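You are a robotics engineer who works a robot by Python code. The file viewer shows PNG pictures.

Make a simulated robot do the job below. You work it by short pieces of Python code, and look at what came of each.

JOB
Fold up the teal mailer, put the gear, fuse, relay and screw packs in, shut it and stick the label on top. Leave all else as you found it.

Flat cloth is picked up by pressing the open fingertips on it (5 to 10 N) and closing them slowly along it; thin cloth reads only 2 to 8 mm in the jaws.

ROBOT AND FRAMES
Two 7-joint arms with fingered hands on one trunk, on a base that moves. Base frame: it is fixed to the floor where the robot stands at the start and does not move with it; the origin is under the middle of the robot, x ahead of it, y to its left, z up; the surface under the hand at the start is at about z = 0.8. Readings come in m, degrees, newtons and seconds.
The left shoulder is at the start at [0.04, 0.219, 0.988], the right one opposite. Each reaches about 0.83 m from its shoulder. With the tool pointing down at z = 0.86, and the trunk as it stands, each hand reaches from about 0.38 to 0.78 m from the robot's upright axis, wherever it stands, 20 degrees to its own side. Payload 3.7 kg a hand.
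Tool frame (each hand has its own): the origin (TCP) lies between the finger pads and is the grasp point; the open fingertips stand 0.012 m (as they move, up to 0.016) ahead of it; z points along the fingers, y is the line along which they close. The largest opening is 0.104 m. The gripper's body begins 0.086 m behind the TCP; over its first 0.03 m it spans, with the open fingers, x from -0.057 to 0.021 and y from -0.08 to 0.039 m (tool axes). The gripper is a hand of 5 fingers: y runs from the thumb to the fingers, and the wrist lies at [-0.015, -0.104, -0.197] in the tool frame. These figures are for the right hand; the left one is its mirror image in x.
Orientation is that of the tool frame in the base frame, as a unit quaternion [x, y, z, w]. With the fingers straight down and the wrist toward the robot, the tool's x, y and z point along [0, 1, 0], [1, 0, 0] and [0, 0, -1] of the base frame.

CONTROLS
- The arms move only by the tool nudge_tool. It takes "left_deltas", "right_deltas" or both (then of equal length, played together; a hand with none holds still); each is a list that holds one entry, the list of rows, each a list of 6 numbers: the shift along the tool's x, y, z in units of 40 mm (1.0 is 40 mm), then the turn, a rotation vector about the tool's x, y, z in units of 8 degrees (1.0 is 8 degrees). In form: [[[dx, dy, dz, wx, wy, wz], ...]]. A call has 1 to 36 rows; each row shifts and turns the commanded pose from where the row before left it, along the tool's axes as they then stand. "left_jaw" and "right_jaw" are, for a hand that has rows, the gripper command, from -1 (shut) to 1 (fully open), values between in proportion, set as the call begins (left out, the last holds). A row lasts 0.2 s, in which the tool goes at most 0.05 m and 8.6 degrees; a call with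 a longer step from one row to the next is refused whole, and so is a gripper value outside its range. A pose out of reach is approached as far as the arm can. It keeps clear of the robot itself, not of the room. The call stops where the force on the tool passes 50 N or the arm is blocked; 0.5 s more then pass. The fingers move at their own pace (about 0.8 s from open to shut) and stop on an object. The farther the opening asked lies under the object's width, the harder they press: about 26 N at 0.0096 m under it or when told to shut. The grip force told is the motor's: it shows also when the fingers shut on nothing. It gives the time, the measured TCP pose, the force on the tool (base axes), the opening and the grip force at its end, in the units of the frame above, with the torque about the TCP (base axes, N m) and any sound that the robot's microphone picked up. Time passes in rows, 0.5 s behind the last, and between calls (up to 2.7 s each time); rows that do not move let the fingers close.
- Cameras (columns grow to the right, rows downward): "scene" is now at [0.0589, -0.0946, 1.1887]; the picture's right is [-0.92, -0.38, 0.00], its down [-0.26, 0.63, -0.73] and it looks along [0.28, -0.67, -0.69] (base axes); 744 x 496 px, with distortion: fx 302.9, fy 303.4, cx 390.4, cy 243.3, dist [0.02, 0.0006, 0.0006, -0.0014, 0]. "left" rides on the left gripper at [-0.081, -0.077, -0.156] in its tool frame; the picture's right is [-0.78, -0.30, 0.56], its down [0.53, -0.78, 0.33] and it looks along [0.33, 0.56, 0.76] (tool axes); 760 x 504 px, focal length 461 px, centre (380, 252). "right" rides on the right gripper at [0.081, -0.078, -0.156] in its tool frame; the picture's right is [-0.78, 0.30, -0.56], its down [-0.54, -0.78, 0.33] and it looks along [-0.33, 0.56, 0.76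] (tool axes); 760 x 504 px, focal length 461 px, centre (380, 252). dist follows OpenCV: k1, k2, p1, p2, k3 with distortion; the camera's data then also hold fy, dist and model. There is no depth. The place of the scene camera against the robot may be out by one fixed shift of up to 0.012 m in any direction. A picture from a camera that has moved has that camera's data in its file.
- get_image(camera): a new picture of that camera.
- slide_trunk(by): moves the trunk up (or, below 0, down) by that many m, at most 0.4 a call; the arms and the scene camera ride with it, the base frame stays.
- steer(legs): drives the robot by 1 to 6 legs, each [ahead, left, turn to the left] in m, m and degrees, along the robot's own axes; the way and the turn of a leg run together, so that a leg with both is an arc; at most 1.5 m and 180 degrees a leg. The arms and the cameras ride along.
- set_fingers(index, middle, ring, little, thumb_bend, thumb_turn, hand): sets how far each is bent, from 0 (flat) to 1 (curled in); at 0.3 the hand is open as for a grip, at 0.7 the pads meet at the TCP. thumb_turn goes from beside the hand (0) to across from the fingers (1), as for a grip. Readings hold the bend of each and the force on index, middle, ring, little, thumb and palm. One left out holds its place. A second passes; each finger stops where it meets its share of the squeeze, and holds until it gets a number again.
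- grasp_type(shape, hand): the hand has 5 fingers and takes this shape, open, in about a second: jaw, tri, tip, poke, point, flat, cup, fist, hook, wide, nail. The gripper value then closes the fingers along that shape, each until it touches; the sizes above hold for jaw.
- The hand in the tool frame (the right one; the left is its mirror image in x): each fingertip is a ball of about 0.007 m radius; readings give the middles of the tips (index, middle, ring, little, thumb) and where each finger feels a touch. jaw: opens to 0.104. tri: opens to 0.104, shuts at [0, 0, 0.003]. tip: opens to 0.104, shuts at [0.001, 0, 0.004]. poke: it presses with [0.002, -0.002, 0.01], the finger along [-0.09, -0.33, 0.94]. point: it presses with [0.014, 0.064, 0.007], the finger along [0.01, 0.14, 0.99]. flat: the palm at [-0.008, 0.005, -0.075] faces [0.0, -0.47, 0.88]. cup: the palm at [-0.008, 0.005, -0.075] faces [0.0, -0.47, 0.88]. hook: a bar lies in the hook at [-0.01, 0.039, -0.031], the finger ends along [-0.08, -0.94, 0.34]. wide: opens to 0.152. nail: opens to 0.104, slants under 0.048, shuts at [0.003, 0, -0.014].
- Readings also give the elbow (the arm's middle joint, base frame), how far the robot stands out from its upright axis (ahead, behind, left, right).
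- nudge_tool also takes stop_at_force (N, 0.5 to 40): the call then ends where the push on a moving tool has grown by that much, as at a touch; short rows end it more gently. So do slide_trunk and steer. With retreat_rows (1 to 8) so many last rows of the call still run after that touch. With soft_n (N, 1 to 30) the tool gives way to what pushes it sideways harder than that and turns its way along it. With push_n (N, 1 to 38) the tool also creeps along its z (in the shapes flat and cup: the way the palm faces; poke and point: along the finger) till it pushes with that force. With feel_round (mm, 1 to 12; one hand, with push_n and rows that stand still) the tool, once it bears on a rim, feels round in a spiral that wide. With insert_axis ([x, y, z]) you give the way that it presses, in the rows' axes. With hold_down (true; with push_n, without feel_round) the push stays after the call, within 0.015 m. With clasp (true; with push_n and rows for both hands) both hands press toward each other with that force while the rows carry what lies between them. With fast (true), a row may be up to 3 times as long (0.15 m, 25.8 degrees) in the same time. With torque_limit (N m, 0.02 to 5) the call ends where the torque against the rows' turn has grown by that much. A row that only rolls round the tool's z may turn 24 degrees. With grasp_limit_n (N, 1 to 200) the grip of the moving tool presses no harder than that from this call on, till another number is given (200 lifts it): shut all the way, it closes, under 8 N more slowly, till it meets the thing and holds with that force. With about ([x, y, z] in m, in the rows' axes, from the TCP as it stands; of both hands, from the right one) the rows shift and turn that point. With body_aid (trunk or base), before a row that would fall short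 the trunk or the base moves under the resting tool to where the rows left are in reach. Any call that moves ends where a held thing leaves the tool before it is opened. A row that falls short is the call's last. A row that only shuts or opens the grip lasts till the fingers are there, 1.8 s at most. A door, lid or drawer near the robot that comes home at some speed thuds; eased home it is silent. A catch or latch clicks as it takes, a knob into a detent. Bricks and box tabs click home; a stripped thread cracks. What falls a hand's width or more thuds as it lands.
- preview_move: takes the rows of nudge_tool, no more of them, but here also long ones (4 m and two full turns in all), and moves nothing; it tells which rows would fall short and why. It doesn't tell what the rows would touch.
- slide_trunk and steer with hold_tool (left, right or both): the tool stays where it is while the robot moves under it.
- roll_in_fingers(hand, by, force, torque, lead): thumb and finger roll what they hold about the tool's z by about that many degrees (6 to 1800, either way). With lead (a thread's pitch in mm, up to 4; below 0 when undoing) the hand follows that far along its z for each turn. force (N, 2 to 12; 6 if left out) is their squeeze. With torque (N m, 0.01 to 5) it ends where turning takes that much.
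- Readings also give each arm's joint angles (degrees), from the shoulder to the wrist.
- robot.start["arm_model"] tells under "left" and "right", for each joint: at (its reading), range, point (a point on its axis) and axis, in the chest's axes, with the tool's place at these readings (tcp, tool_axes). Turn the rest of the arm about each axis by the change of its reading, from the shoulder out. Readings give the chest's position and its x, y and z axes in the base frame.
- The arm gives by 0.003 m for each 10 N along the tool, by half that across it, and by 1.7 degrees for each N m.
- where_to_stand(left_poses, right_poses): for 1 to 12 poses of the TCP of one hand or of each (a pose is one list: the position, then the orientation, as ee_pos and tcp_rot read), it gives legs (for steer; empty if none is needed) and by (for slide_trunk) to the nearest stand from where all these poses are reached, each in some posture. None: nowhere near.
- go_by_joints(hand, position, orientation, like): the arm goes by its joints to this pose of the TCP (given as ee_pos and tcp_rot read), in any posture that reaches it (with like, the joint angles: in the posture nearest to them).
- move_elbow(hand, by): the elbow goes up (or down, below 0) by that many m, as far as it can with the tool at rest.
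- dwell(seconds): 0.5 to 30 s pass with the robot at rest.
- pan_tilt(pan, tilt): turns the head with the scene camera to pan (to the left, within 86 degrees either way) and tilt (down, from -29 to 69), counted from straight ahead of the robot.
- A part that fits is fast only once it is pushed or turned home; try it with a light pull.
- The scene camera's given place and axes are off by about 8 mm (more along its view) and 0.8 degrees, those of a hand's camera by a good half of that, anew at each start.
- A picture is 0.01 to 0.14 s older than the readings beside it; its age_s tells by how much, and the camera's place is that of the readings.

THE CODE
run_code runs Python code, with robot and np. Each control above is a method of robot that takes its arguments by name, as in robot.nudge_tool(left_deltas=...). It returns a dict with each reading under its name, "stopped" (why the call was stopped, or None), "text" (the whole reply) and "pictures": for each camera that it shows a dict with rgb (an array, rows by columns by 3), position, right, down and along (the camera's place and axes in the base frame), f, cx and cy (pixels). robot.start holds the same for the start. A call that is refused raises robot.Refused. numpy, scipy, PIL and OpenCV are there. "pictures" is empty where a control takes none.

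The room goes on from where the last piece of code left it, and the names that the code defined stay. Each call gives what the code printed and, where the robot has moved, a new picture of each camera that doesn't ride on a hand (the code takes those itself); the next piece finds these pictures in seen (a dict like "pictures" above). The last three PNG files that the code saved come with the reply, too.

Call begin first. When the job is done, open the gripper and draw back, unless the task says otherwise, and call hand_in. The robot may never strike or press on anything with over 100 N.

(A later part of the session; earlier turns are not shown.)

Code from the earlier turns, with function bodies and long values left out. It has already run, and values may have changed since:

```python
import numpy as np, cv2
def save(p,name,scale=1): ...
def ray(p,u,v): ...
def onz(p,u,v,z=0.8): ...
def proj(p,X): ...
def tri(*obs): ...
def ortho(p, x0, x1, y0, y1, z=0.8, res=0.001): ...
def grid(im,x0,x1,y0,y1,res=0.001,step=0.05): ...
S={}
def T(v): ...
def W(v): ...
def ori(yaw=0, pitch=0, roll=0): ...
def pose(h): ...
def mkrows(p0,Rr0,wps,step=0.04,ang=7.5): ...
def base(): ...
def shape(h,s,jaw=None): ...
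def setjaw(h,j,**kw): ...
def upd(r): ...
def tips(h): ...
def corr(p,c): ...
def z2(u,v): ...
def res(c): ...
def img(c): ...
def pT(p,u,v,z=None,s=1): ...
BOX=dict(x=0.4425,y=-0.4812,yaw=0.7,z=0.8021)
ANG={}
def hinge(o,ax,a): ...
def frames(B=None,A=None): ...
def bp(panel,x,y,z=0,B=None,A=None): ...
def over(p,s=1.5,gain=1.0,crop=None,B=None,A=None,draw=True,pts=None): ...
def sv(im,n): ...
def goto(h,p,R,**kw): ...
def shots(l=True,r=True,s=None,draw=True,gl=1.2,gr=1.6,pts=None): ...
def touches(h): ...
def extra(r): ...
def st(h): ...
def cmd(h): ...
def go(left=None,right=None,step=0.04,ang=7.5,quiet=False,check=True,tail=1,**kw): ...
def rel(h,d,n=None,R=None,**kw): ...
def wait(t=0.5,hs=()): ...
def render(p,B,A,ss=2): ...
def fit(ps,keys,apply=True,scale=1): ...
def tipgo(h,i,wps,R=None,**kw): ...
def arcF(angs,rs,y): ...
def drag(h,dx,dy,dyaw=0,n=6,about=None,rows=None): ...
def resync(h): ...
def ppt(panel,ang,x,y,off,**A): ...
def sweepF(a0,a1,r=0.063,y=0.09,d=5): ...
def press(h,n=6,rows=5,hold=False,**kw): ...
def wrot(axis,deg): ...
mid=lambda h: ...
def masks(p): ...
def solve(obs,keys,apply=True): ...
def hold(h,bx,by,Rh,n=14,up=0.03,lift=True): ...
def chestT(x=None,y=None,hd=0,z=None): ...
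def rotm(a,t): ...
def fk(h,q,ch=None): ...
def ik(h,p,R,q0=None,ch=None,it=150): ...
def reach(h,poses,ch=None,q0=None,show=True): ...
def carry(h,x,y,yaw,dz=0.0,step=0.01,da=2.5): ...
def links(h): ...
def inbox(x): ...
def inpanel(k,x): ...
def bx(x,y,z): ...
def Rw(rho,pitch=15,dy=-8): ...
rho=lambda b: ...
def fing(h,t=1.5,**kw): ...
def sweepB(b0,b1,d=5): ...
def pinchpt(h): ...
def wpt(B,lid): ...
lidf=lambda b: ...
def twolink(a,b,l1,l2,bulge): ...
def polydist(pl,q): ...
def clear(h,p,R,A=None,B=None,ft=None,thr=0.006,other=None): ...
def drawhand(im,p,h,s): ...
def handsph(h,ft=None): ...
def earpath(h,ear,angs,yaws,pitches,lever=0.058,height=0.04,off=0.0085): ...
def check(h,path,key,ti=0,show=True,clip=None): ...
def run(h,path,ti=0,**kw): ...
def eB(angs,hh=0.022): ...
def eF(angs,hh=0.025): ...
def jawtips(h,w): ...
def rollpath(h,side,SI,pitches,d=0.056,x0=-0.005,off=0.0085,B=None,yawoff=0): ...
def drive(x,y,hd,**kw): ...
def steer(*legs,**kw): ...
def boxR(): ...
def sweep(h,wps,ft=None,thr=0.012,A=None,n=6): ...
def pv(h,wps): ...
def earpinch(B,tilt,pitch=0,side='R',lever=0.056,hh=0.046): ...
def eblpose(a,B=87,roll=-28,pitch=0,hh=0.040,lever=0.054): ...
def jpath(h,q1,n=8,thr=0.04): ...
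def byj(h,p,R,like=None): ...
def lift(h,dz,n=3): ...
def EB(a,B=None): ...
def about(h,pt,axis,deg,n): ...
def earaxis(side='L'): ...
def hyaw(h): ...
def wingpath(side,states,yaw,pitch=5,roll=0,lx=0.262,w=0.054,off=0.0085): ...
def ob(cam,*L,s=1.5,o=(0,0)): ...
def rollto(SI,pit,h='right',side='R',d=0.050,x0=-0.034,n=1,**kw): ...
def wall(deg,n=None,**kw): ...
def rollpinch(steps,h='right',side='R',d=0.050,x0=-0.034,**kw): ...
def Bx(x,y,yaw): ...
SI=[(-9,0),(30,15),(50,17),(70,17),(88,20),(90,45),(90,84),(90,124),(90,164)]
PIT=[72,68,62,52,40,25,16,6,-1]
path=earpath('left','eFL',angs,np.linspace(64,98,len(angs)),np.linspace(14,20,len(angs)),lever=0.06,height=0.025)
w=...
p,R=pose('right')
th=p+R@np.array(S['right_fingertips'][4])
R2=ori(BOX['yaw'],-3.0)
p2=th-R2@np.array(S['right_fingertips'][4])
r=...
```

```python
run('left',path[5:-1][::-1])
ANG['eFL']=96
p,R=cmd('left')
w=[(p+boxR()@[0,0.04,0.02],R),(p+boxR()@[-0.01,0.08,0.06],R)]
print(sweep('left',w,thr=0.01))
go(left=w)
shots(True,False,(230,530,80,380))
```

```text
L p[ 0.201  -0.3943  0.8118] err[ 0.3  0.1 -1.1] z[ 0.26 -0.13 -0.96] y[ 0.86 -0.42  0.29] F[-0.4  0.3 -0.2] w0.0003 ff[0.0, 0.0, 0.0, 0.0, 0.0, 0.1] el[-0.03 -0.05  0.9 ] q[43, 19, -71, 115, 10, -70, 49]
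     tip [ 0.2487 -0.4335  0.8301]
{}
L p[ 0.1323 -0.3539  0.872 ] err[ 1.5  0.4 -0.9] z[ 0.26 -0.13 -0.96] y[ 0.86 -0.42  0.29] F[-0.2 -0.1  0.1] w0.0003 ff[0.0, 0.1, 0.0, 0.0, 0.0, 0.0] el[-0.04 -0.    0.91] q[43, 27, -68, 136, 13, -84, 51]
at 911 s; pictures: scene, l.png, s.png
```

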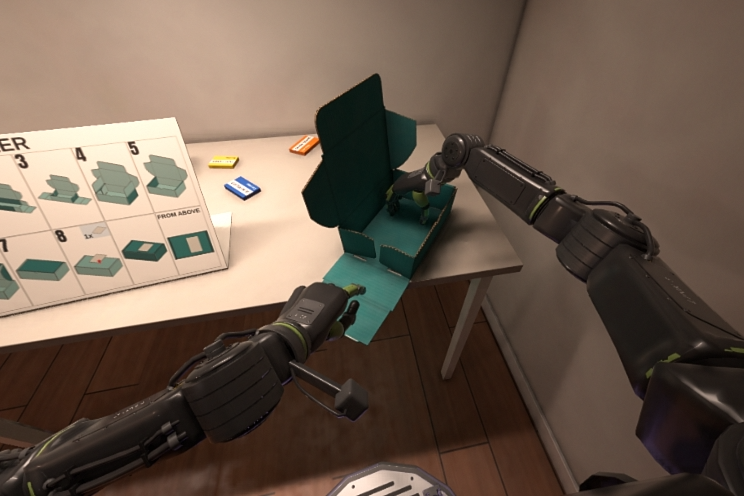

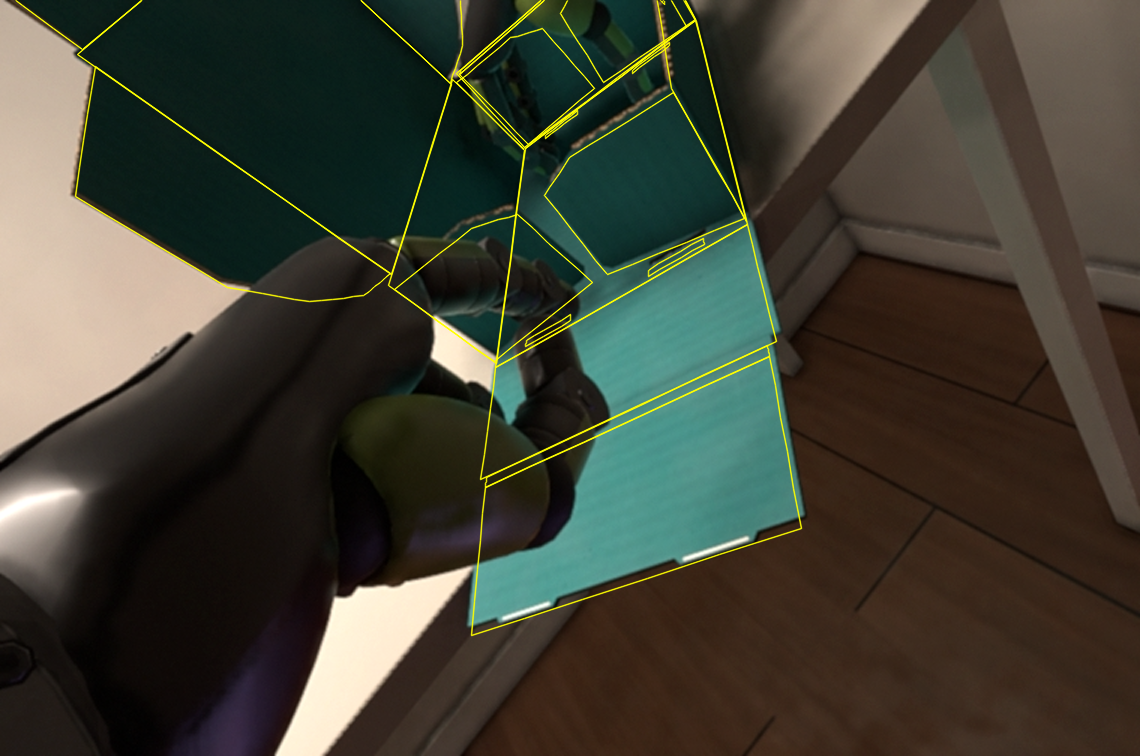

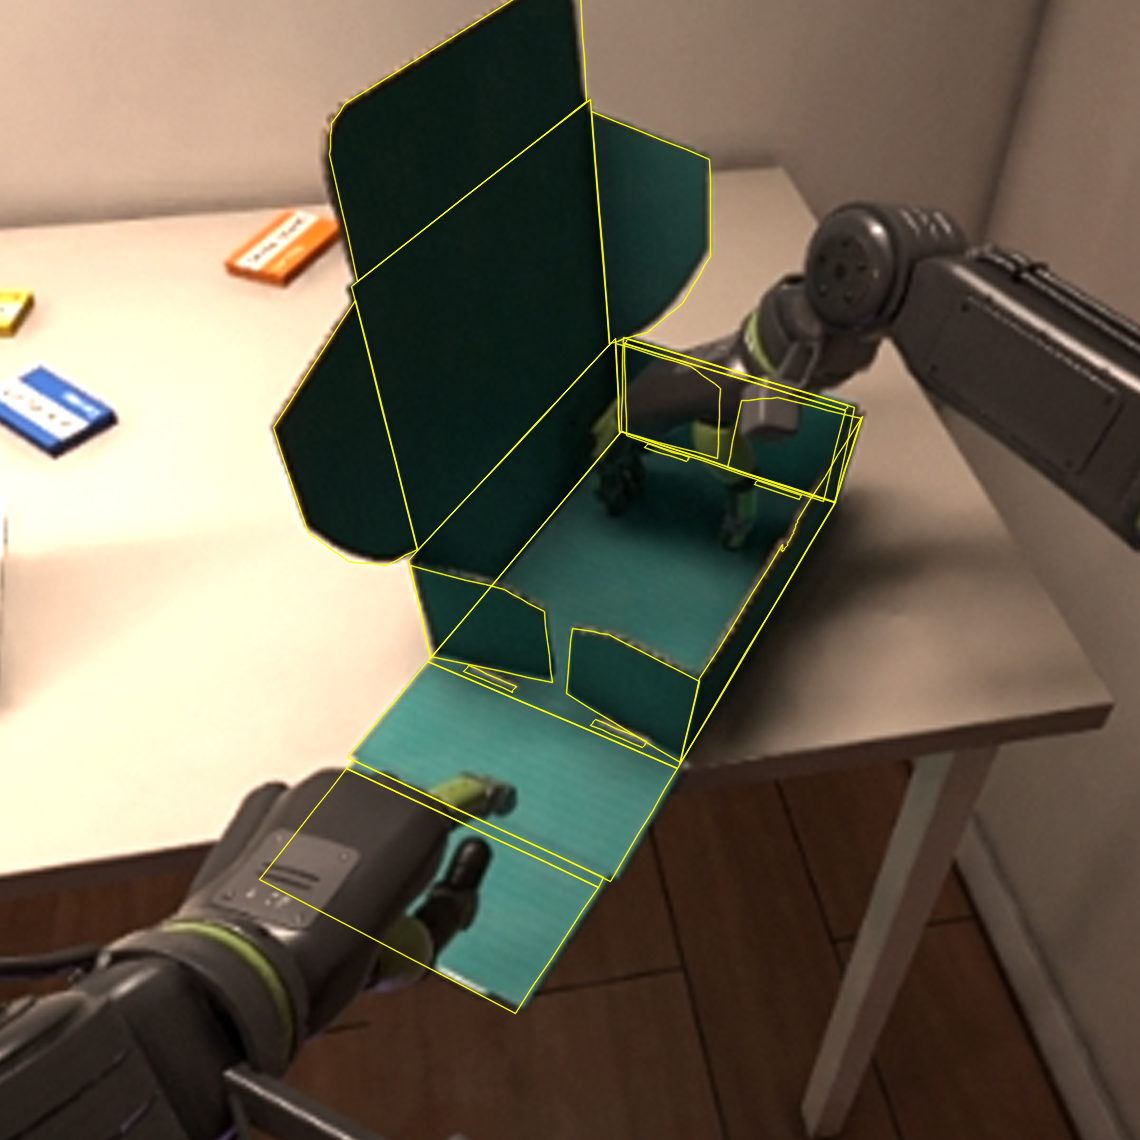

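```python
ANG['eFL']=97
solve(ob('l',(804,516,'IL',-0.075,0.286),(468,626,'IL',0.075,0.286),(779,332,'SL',-0.082,0.204),(750,221,'base',-0.082,0.125),(495,357,'base',0.082,0.125)),['x','y','yaw'],apply=False)
shape('left','jaw',1);wait(0.5);print(S['left_fingertips'])
t=np.array(S['left_fingertips'][1])
path=rollpath('left','L',SI,PIT,d=0.05,x0=-0.034)
p0,R0_,_=path[0];by=boxR()@[0,1,0]
yw=BOX['yaw']-90
w=[(bx(-0.04,0.33,0.06),ori(yw,30)),(bx(-0.04,0.355,-0.01),ori(yw,50)),(p0-R0_@t+by*0.06+[0,0,-0.005],R0_),(p0-R0_@t,R0_)]
print(pv('left',w),sweep('left',w,thr=0.015))
q=None
for p,R,A in path:
    q,e,pts=ik('left',p-R@t,R,q);print(A,'%.3f'%e,np.round(q).astype(int),np.round(pts[5],2),clear('left',p-R@t,R,A,thr=0.008))
```

```text
{'x': 0.3997, 'y': -0.504, 'yaw': 52.8} res [-1.5  1.   3.9 -0.8 -0.9  0.9 -0.7 -1.9  2.1  2.5]
[[-0.0063, 0.0536, 0.0048], [0.0112, 0.0581, 0.0044], [0.0269, 0.0597, 0.0004], [0.0429, 0.056, -0.0181], [-0.0008, -0.0599, 0.0025]]
every row is in reach {'f2/IL': (11, 3), 'f1/IL': (4, 3), 'f0/IL': (13, 3)}
{'SL': -9, 'IL': 0} 0.000 [  16   27  -78   81 -131  -52  157] [-0.02 -0.22  0.68] {'f2/IL': -8, 'f0/IL': -8, 'f3/IL': -8, 'f1/IL': -7}
{'SL': 30, 'IL': 15} 0.000 [  12   32  -64  108 -115  -28  137] [-0.01 -0.23  0.8 ] {'f2/IL': 1, 'f0/IL': 4, 'f1/IL': 1}
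{'SL': 50, 'IL': 17} 0.000 [ 11  26 -55 115 -68 -15  90] [ 0.01 -0.25  0.86] {'f2/IL': 2, 'f0/IL': 4, 'f1/IL': 1}
{'SL': 70, 'IL': 17} 0.000 [ 37  28 -73 118 -30 -35  71] [ 0.04 -0.27  0.93] {'f2/IL': 2, 'f0/IL': 3, 'f1/IL': 0}
{'SL': 88, 'IL': 20} 0.000 [ 55  23 -79 115  -3 -47  63] [ 0.08 -0.3   0.99] {'f2/IL': 3, 'f0/IL': 3, 'f1/IL': 1}
{'SL': 90, 'IL': 45} 0.000 [ 69  17 -82 108  23 -55  56] [ 0.12 -0.33  1.04] {'f2/IL': 4, 'f0/IL': 2, 'f1/IL': 0}
{'SL': 90, 'IL': 84} 0.000 [ 73  11 -84  98  36 -56  51] [ 0.15 -0.35  1.05] {'f2/IL': 5, 'f0/IL': -1, 'f1/IL': 0}
{'SL': 90, 'IL': 124} 0.000 [ 76   7 -86  90  47 -59  45] [ 0.17 -0.37  1.05] {'f2/IL': 5, 'f0/IL': -3, 'f1/IL': 0}
{'SL': 90, 'IL': 164} 0.000 [ 76   7 -88  90  52 -63  43] [ 0.18 -0.37  1.04] {'f2/eFL': 6, 'f0/eFL': 4, 'f3/eFL': 4, 'f3/eBL': 4, 'f3/SL': 3, 'f2/rL': 6, 'f0/rL': 4, 'f3/rL': -2, 'f2/IL': 3, 'f0/IL': -4, 'f3/IL': -2, 'f1/IL': 0}
at 914 s; pictures: scene
```

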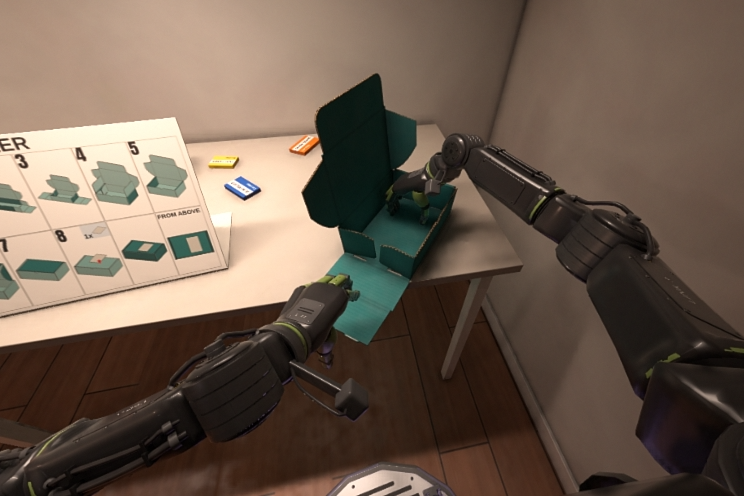

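```python
BOX.update(x=0.399,y=-0.503,yaw=52.9)
path=rollpath('left','L',SI,PIT,d=0.05,x0=-0.034)
p0,R0_,_=path[0];yw=BOX['yaw']-90
w=[(bx(-0.04,0.33,0.06),ori(yw,30)),(bx(-0.04,0.355,-0.01),ori(yw,50)),(p0-R0_@t+by*0.06+[0,0,-0.005],R0_),(p0-R0_@t,R0_)]
go(left=w);links('left')
print(pv('left',[(p-R@t,R) for p,R,a in path[1:]]))
st('right')
shots(True,False,(230,530,130,430))
```

```text
L p[ 0.1493 -0.3706  0.7167] err[ 0.2  0.1 -2. ] z[ 0.76 -0.57 -0.31] y[ 0.24 -0.18  0.95] F[ 0.  -0.6  0.4] w0.0975 ff[0.1, 0.0, 0.0, 0.1, 0.0, 0.1] el[-0.27 -0.16  0.8 ] q[-12, 2, -21, 80, -33, 46, 30]
    left elbow [-0.275 -0.16   0.806] wrist [-0.019 -0.226  0.679]
every row is in reach
R p[ 0.4348 -0.527   0.8147] z[ 0.   -0.01 -1.  ] y[ 0.6   0.8  -0.01] F[-0.6 -2.5 14. ] w0.0652 ff[0.1, 14.0, 0.0, 0.0, 0.0, 0.1] el[ 0.11 -0.72  1.01] q[65, 35, -60, 57, 84, -60, -34]
     touch [(1, array([-0.0088,  0.0408,  0.0123]), array([ 0.4664, -0.4999,  0.8021]))]
at 921 s; pictures: scene, l.png, s.png
```

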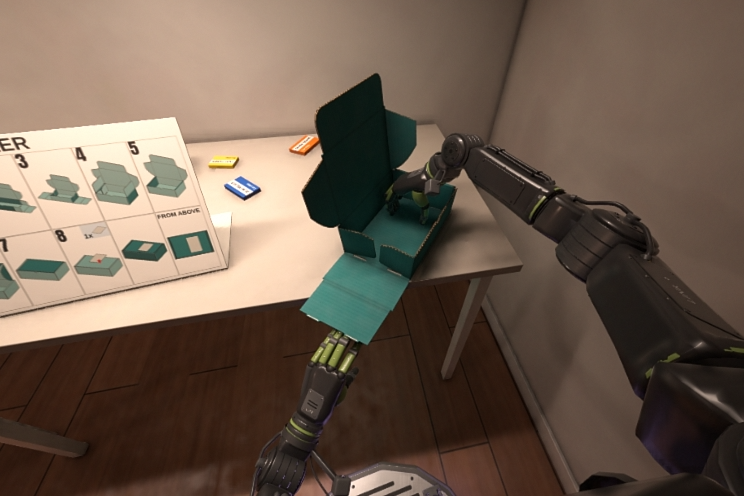

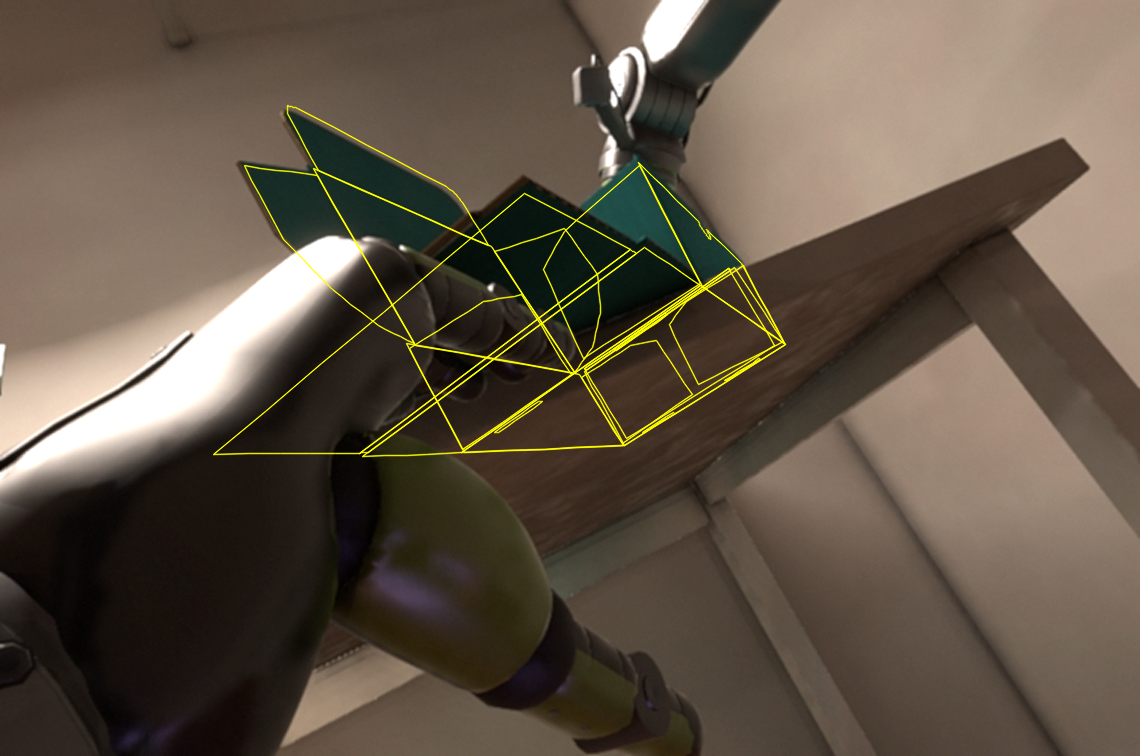

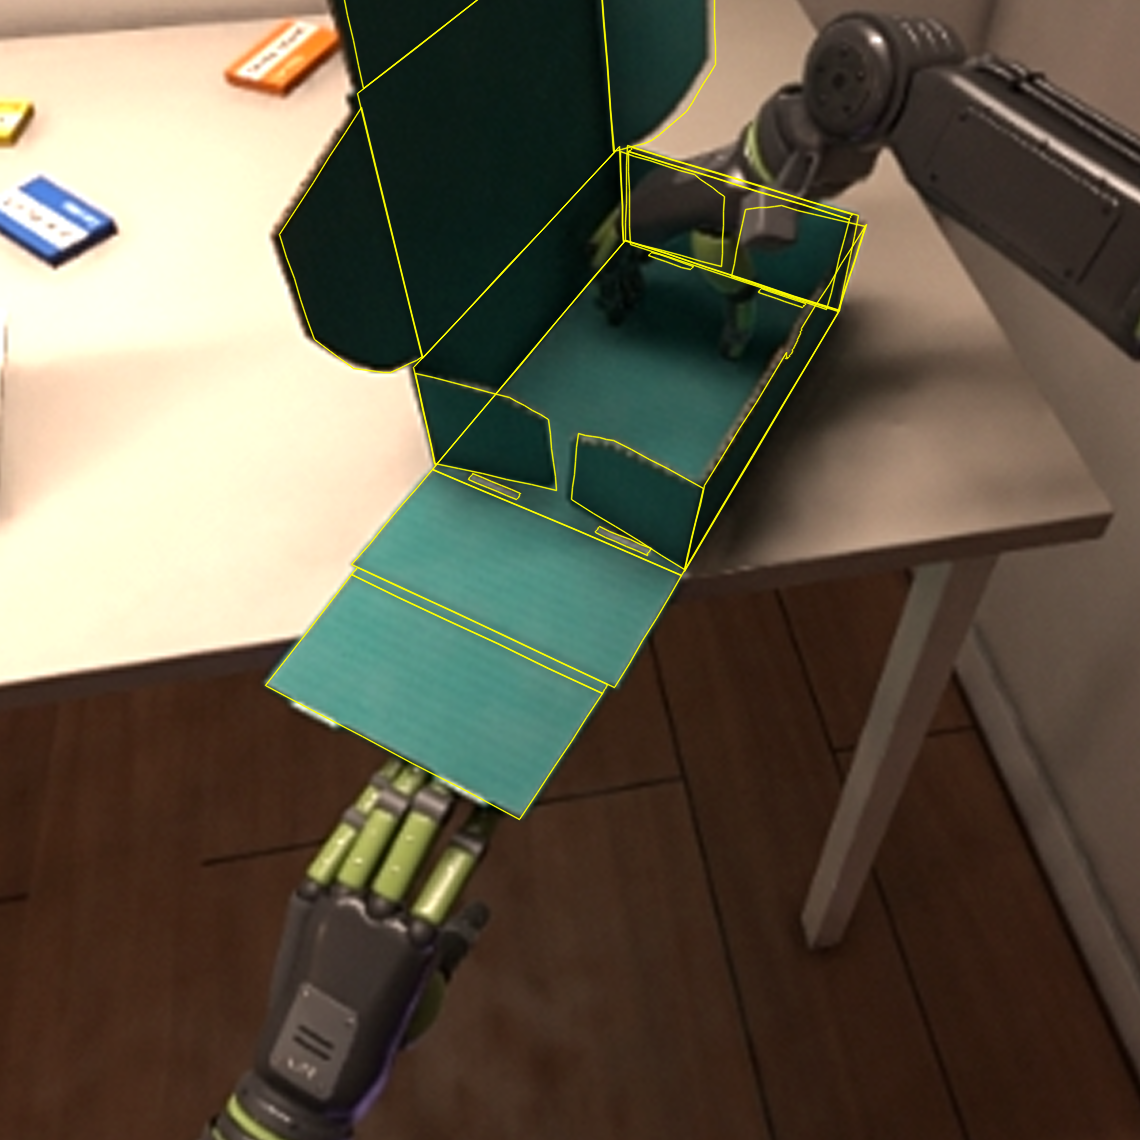

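```python
r=rollto([(0,0),(10,6),(20,11),(30,15),(40,16),(50,17),(60,17),(70,17)],[72,71,70,68,65,62,57,52],h='left',side='L',stop_at_force=8)
st('right')
shots(True,False,(230,530,100,400))
```

```text
L p[ 0.2113 -0.4148  0.8839] err[ 2.   1.4 -3.5] z[ 0.63 -0.47 -0.62] y[ 0.49 -0.37  0.79] F[-1.6  0.4  0.6] w0.0975 ff[0.0, 1.0, 0.0, 0.0, 0.0, 0.1] el[-0.1  -0.03  0.86] q[26, 24, -61, 118, -20, -30, 52]
     touch [(1, array([0.0085, 0.0628, 0.0119]), array([ 0.2548, -0.437 ,  0.9261]))]
     tip [ 0.2499 -0.4308  0.9285]
R p[ 0.4351 -0.5266  0.8143] z[ 0.   -0.01 -1.  ] y[ 0.6   0.8  -0.01] F[-1.2 -1.8 15.1] w0.0649 ff[4.9, 10.3, 0.0, 0.1, 0.0, 0.0] el[ 0.11 -0.72  1.02] q[65, 35, -60, 57, 84, -60, -34]
     touch [(0, array([0.0101, 0.043 , 0.011 ]), array([ 0.4528, -0.4863,  0.8028])), (1, array([-0.0082,  0.0399,  0.0111]), array([ 0.4656, -0.4998,  0.8029]))]
at 934 s; pictures: scene, l.png, s.png
```

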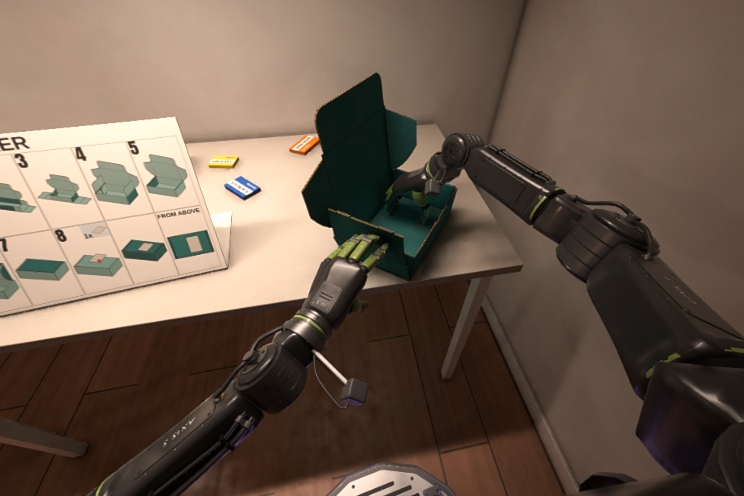

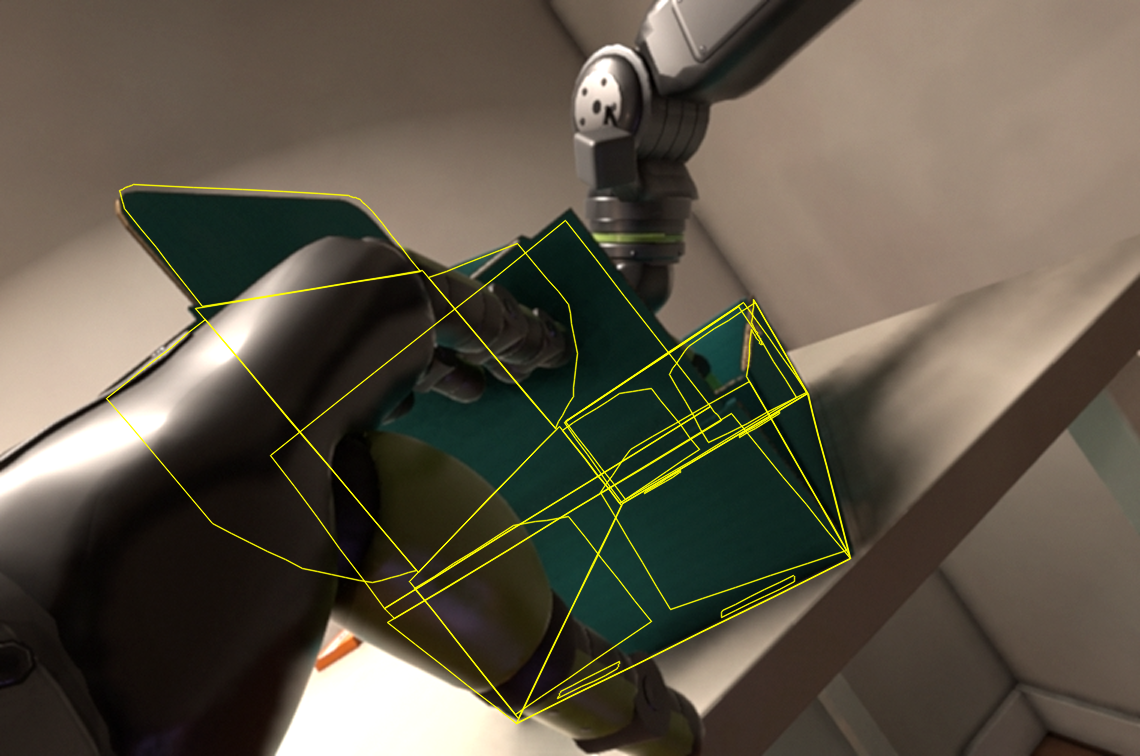

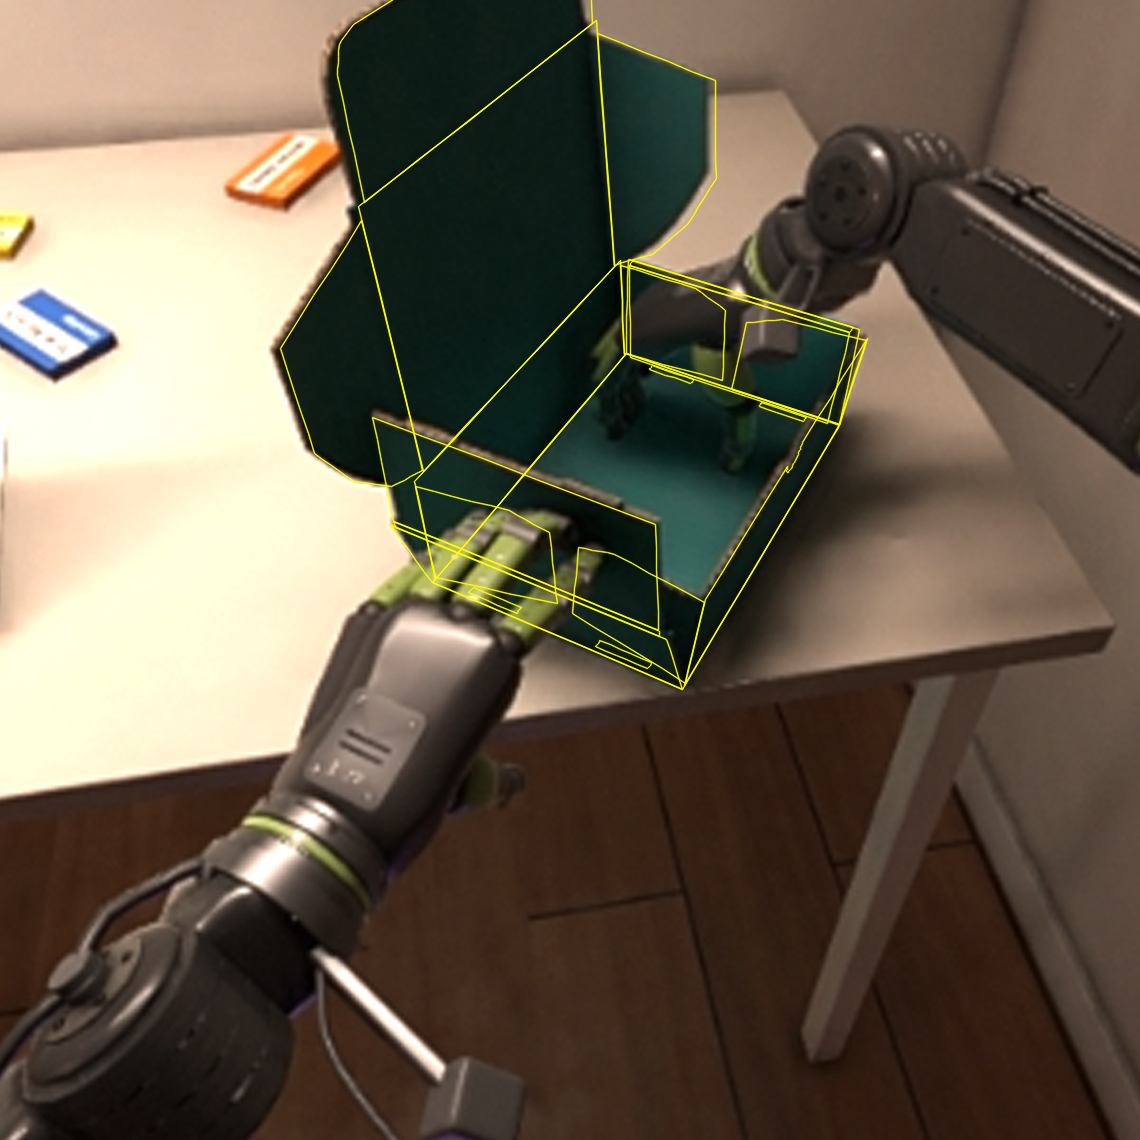

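```python
r=rollto([(79,18),(88,20),(90,32),(90,45),(90,58),(90,71),(90,84)],[46,40,32,25,22,19,16],h='left',side='L',stop_at_force=8)
st('right')
shots(True,True,(230,530,100,400))
```

```text
L p[ 0.2691 -0.4579  0.8851] err[ 1.5  1.5 -1.9] z[ 0.23 -0.17 -0.96] y[ 0.77 -0.58  0.28] F[ 0.  -0.6  1.1] w0.0987 ff[0.0, 1.8, 0.1, 0.0, 0.1, 0.0] el[ 0.05 -0.08  0.97] q[62, 9, -71, 98, 31, -62, 39]
     touch [(1, array([0.0087, 0.0637, 0.0114]), array([ 0.3257, -0.4897,  0.8921]))]
     tip [ 0.3232 -0.4853  0.8987]
R p[ 0.435  -0.525   0.8158] z[ 0.   -0.01 -1.  ] y[ 0.6   0.8  -0.01] F[-1.5 -2.9 17.3] w0.0644 ff[0.0, 17.0, 0.0, 0.1, 0.0, 0.0] el[ 0.11 -0.72  1.02] q[65, 35, -60, 57, 84, -59, -34]
     touch [(1, array([-0.0081,  0.0395,  0.0121]), array([ 0.4653, -0.4985,  0.8034]))]
at 940 s; pictures: scene, l.png, r.png, s.png
```

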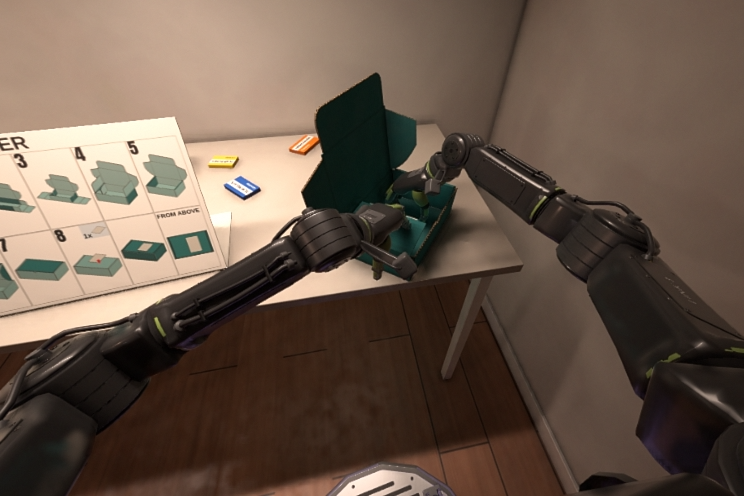

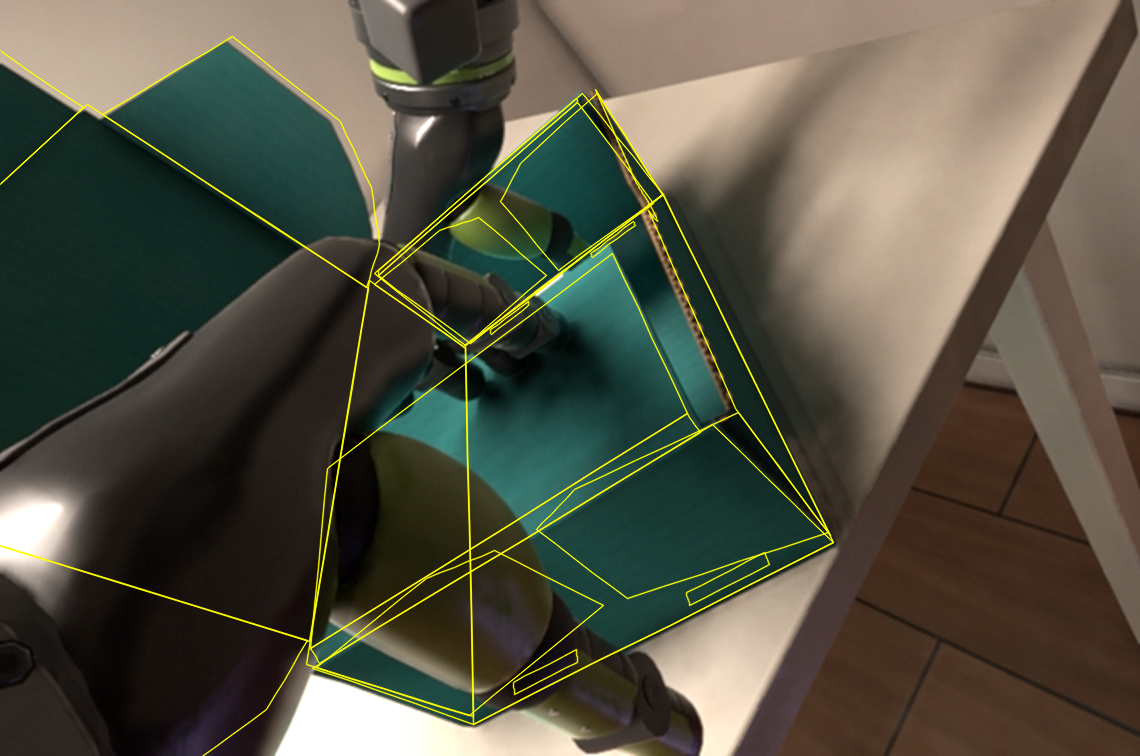

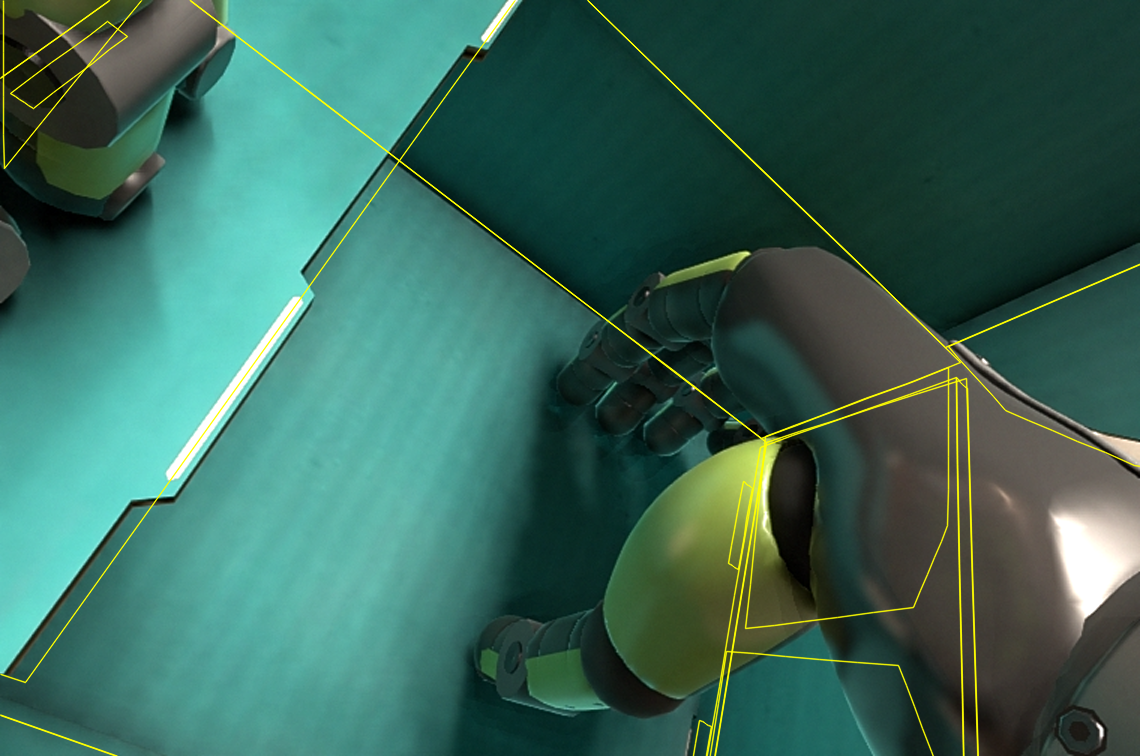

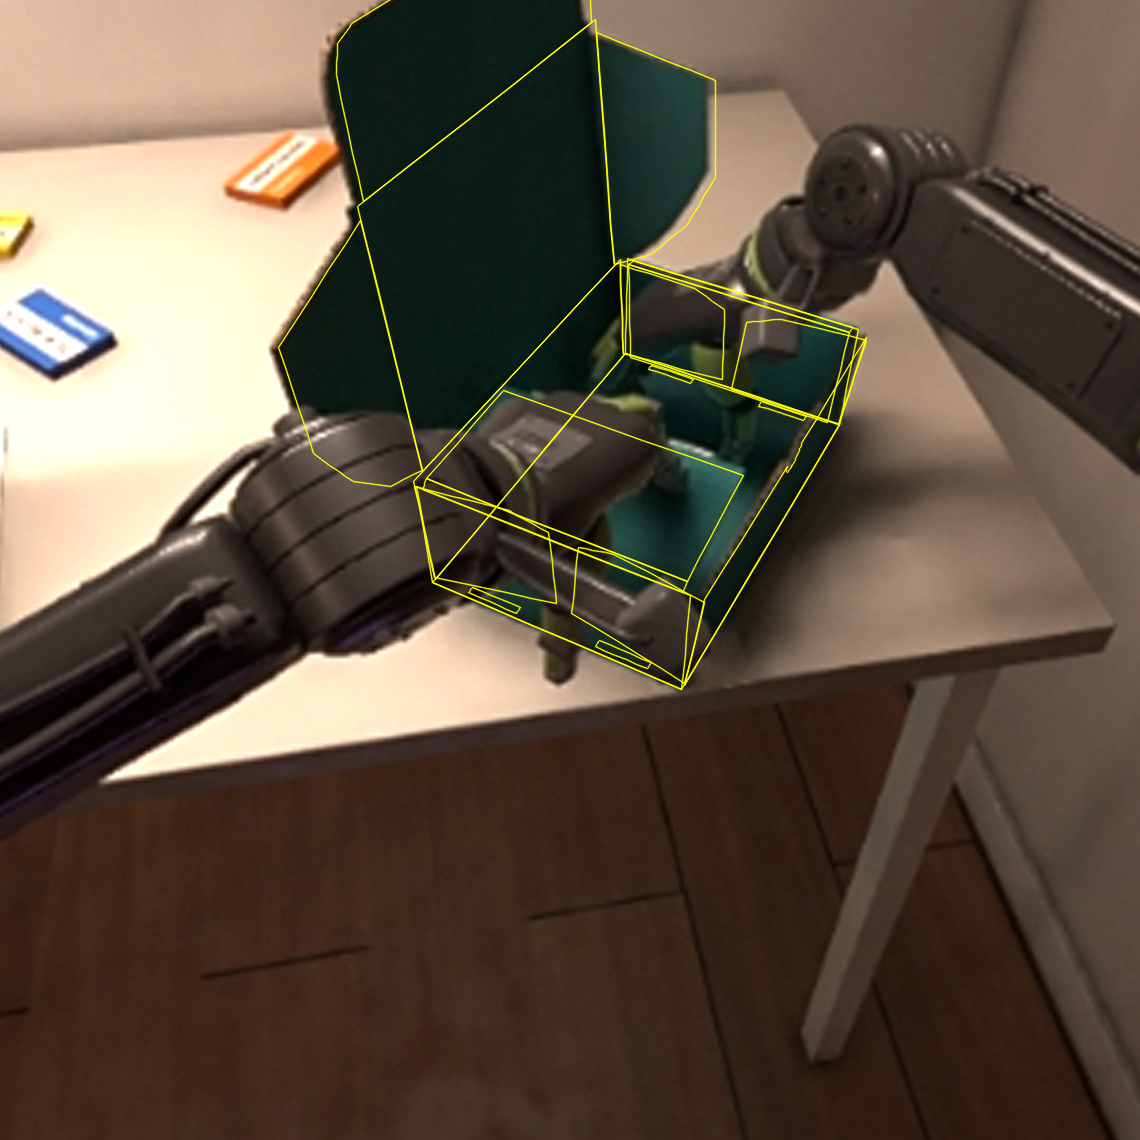

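```python
r=rollpinch([(86,0.092,15),(90,0.08,14),(97,0.072,12),(110,0.07,9),(124,0.068,6)],h='left',side='L',grasp_limit_n=200)
if not r['stopped']: r=rollpinch([(134,.061,4),(144,.052,2)],h='left',side='L')
print(inbox(pose('left')[0]));st('right')
shots(True,True,None)
```

```text
L p[ 0.2744 -0.4637  0.8872] err[1.2 0.6 0.1] z[ 0.21 -0.16 -0.96] y[ 0.77 -0.58  0.26] F[-0.2  0.1  1.6] w0.0919 ff[0.1, 1.7, 0.0, 0.1, 0.0, 0.1] el[ 0.05 -0.1   0.97] q[62, 7, -71, 96, 33, -63, 38]
     touch [(1, array([0.0086, 0.0545, 0.0109]), array([ 0.3239, -0.4901,  0.8911]))]
L p[ 0.2787 -0.468   0.8852] err[ 0.4  0.2 -0.7] z[ 0.19 -0.15 -0.97] y[ 0.77 -0.58  0.24] F[-1.6  0.5  1.3] w0.0801 ff[0.1, 1.3, 0.0, 0.1, 0.1, 0.0] el[ 0.06 -0.11  0.98] q[63, 6, -71, 93, 34, -63, 37]
     touch [(1, array([0.0092, 0.0478, 0.0126]), array([ 0.3238, -0.4904,  0.8846]))]
L p[ 0.2836 -0.4712  0.8797] err[ 1.6 -0.3 -2.2] z[ 0.17 -0.12 -0.98] y[ 0.78 -0.59  0.21] F[-0.1  0.4  1.8] w0.0708 ff[0.0, 1.5, 0.0, 0.0, 0.1, 0.0] el[ 0.06 -0.11  0.98] q[64, 4, -71, 90, 36, -63, 35]
     touch [(1, array([0.009 , 0.0425, 0.0126]), array([ 0.3243, -0.4906,  0.8763]))]
L p[ 0.284  -0.4714  0.8725] err[ 1.7 -0.2  0.2] z[ 0.13 -0.1  -0.99] y[ 0.79 -0.59  0.17] F[-0.9  1.1  4.3] w0.0686 ff[0.1, 3.4, 0.0, 0.1, 0.1, 0.1] el[ 0.06 -0.12  0.99] q[64, 3, -71, 87, 38, -64, 34]
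     touch [(1, array([0.01  , 0.0418, 0.0116]), array([ 0.3245, -0.4894,  0.868 ]))]
L p[ 0.2824 -0.4701  0.8625] err[ 2.  -0.4  0.3] z[ 0.08 -0.07 -0.99] y[ 0.79 -0.6   0.11] F[ 0.2 -0.1  2.2] w0.0662 ff[0.1, 2.7, 0.1, 0.0, 0.0, 0.1] el[ 0.07 -0.12  0.99] q[65, 2, -72, 85, 40, -66, 33]
     touch [(1, array([0.0103, 0.0406, 0.0122]), array([ 0.3219, -0.487 ,  0.8547]))]
L p[ 0.2819 -0.4694  0.8554] err[ 2.  -0.1 -0.3] z[ 0.06 -0.04 -1.  ] y[ 0.8  -0.6   0.07] F[ 0.  -0.5  1.9] w0.0617 ff[1.1, 0.5, 0.0, 0.1, 0.0, 0.0] el[ 0.06 -0.13  0.99] q[65, 1, -72, 83, 42, -67, 32]
     touch [(0, array([-0.0062,  0.0338,  0.0088]), array([ 0.3056, -0.4951,  0.849 ])), (1, array([0.0104, 0.0348, 0.0095]), array([ 0.3164, -0.4824,  0.8484]))]
L p[ 0.2813 -0.4682  0.8497] err[ 2.1  0.7 -0.1] z[ 0.03 -0.02 -1.  ] y[ 0.8  -0.6   0.04] F[ 1.5 -1.8  1. ] w0.0517 ff[0.7, 1.6, 0.1, 0.1, 0.1, 0.0] el[ 0.07 -0.13  0.99] q[65, 0, -72, 81, 43, -68, 31]
     touch [(0, array([-0.0054,  0.0297,  0.0079]), array([ 0.302 , -0.4905,  0.8429])), (1, array([0.0117, 0.0313, 0.0097]), array([ 0.3136, -0.4778,  0.8411]))]
[-0.0432  0.1149  0.0476]
R p[ 0.4344 -0.5247  0.8153] z[-0.   -0.01 -1.  ] y[ 0.6   0.8  -0.01] F[-1.4 -2.3 15.1] w0.0656 ff[1.1, 13.9, 0.1, 0.0, 0.0, 0.1] el[ 0.11 -0.72  1.02] q[66, 35, -60, 57, 84, -60, -33]
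     touch [(0, array([0.0095, 0.0432, 0.0121]), array([ 0.4527, -0.4846,  0.8027])), (1, array([-0.0075,  0.0406,  0.0118]), array([ 0.4648, -0.4969,  0.8031]))]
at 948 s; pictures: scene, l.png, r.png
```

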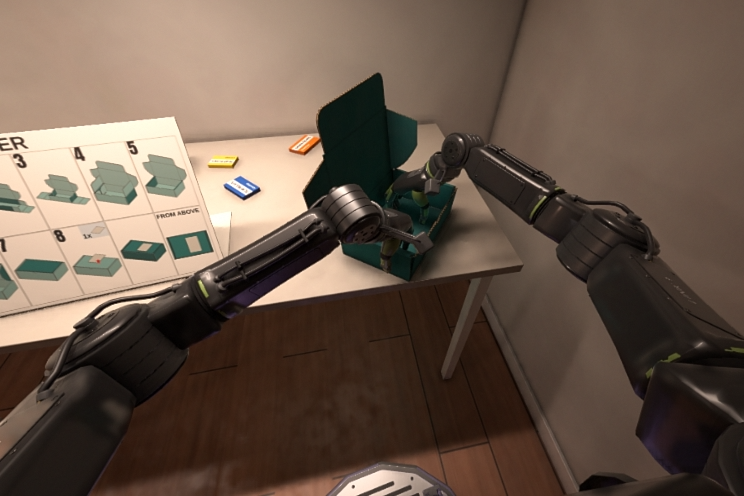

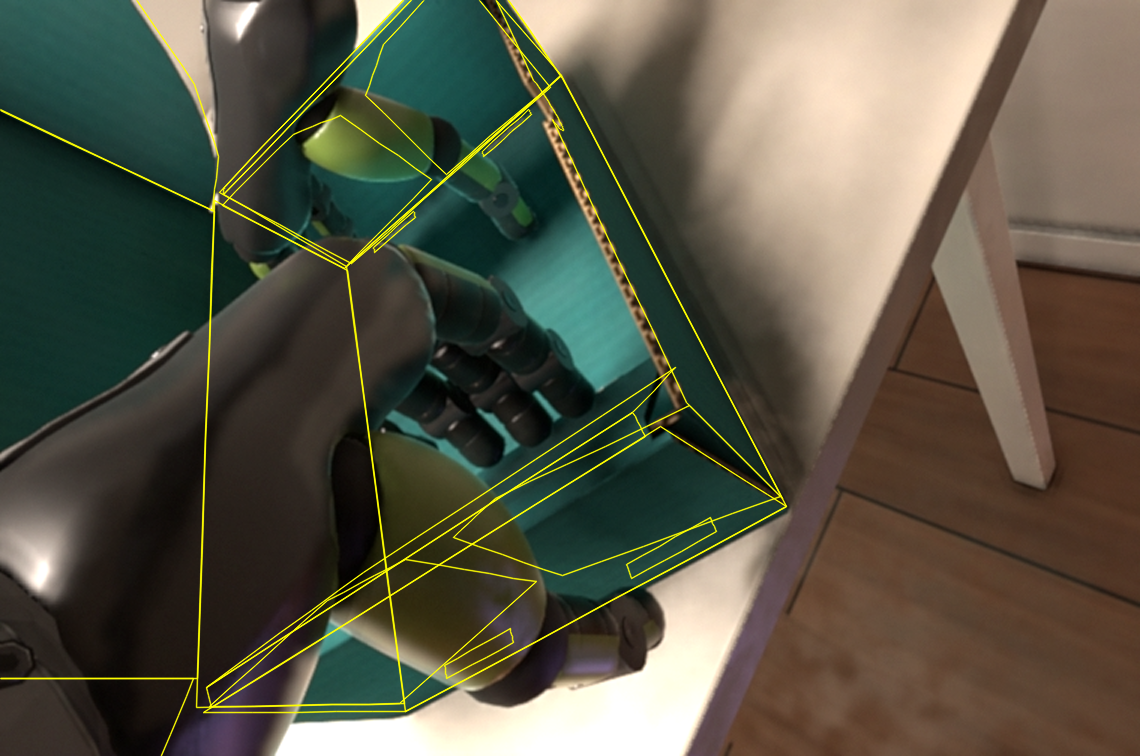

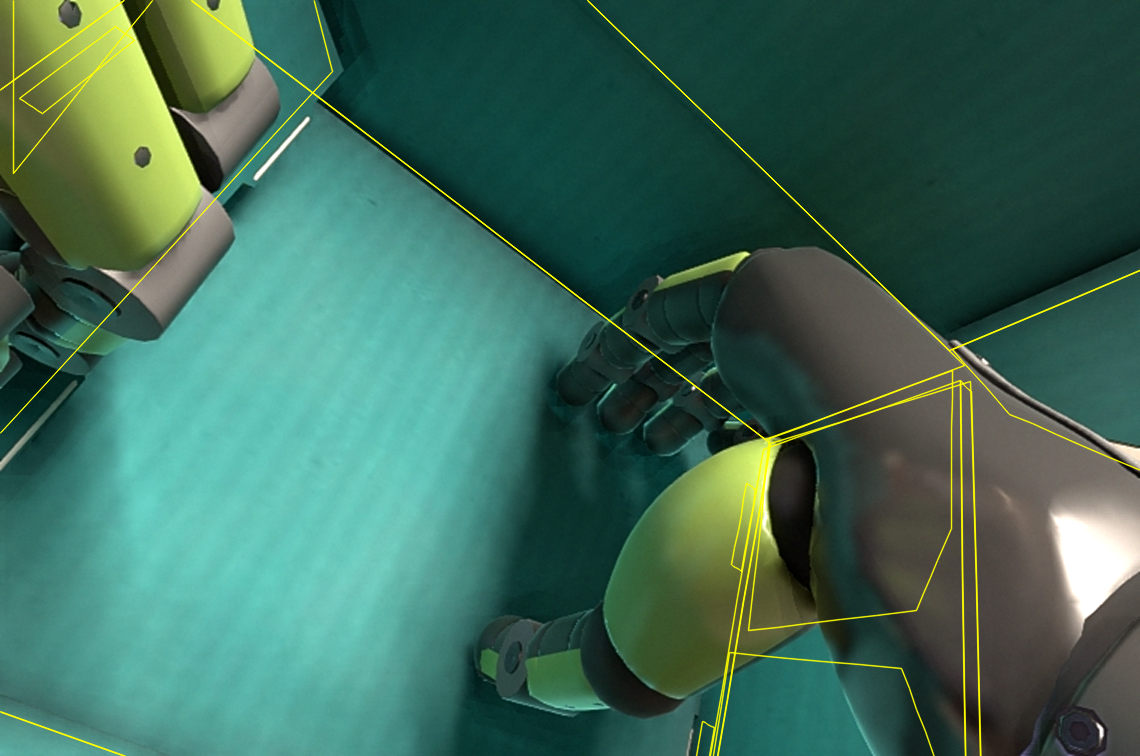

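```python
r=rollpinch([(154,.042,0),(164,.031,-1)],h='left',side='L')
print(inbox(pose('left')[0]))
shots(True,True,None,draw=False)
```

```text
L p[ 0.2791 -0.4682  0.8438] err[ 1.1 -0.2 -0.9] z[-0.  0. -1.] y[ 0.8 -0.6 -0. ] F[ 1.  -0.5  2. ] w0.0418 ff[1.3, 1.0, 0.1, 0.1, 0.1, 0.0] el[ 0.07 -0.14  0.99] q[66, 0, -72, 79, 45, -69, 30]
     touch [(0, array([-0.0062,  0.0237,  0.0064]), array([ 0.2942, -0.4875,  0.8374])), (1, array([0.0109, 0.0237, 0.0072]), array([ 0.3046, -0.4738,  0.8365]))]
L p[ 0.2788 -0.4677  0.838 ] err[ 2.3 -0.9 -2.1] z[-0.01  0.02 -1.  ] y[ 0.8  -0.6  -0.02] F[ 0.3 -0.8  2.1] w0.0314 ff[1.7, 1.0, 0.0, 0.0, 1.6, 0.0] el[ 0.07 -0.14  0.99] q[66, -1, -73, 79, 45, -69, 29]
     touch [(0, array([-0.006 ,  0.019 ,  0.0056]), array([ 0.2903, -0.4838,  0.832 ])), (1, array([0.0111, 0.0198, 0.007 ]), array([ 0.3012, -0.4707,  0.8307])), (4, array([ 0.    , -0.0118,  0.0023]), array([ 0.2694, -0.4605,  0.8359]))]
[-0.0443  0.1172  0.0359]
at 951 s; pictures: scene, l.png, r.png
```

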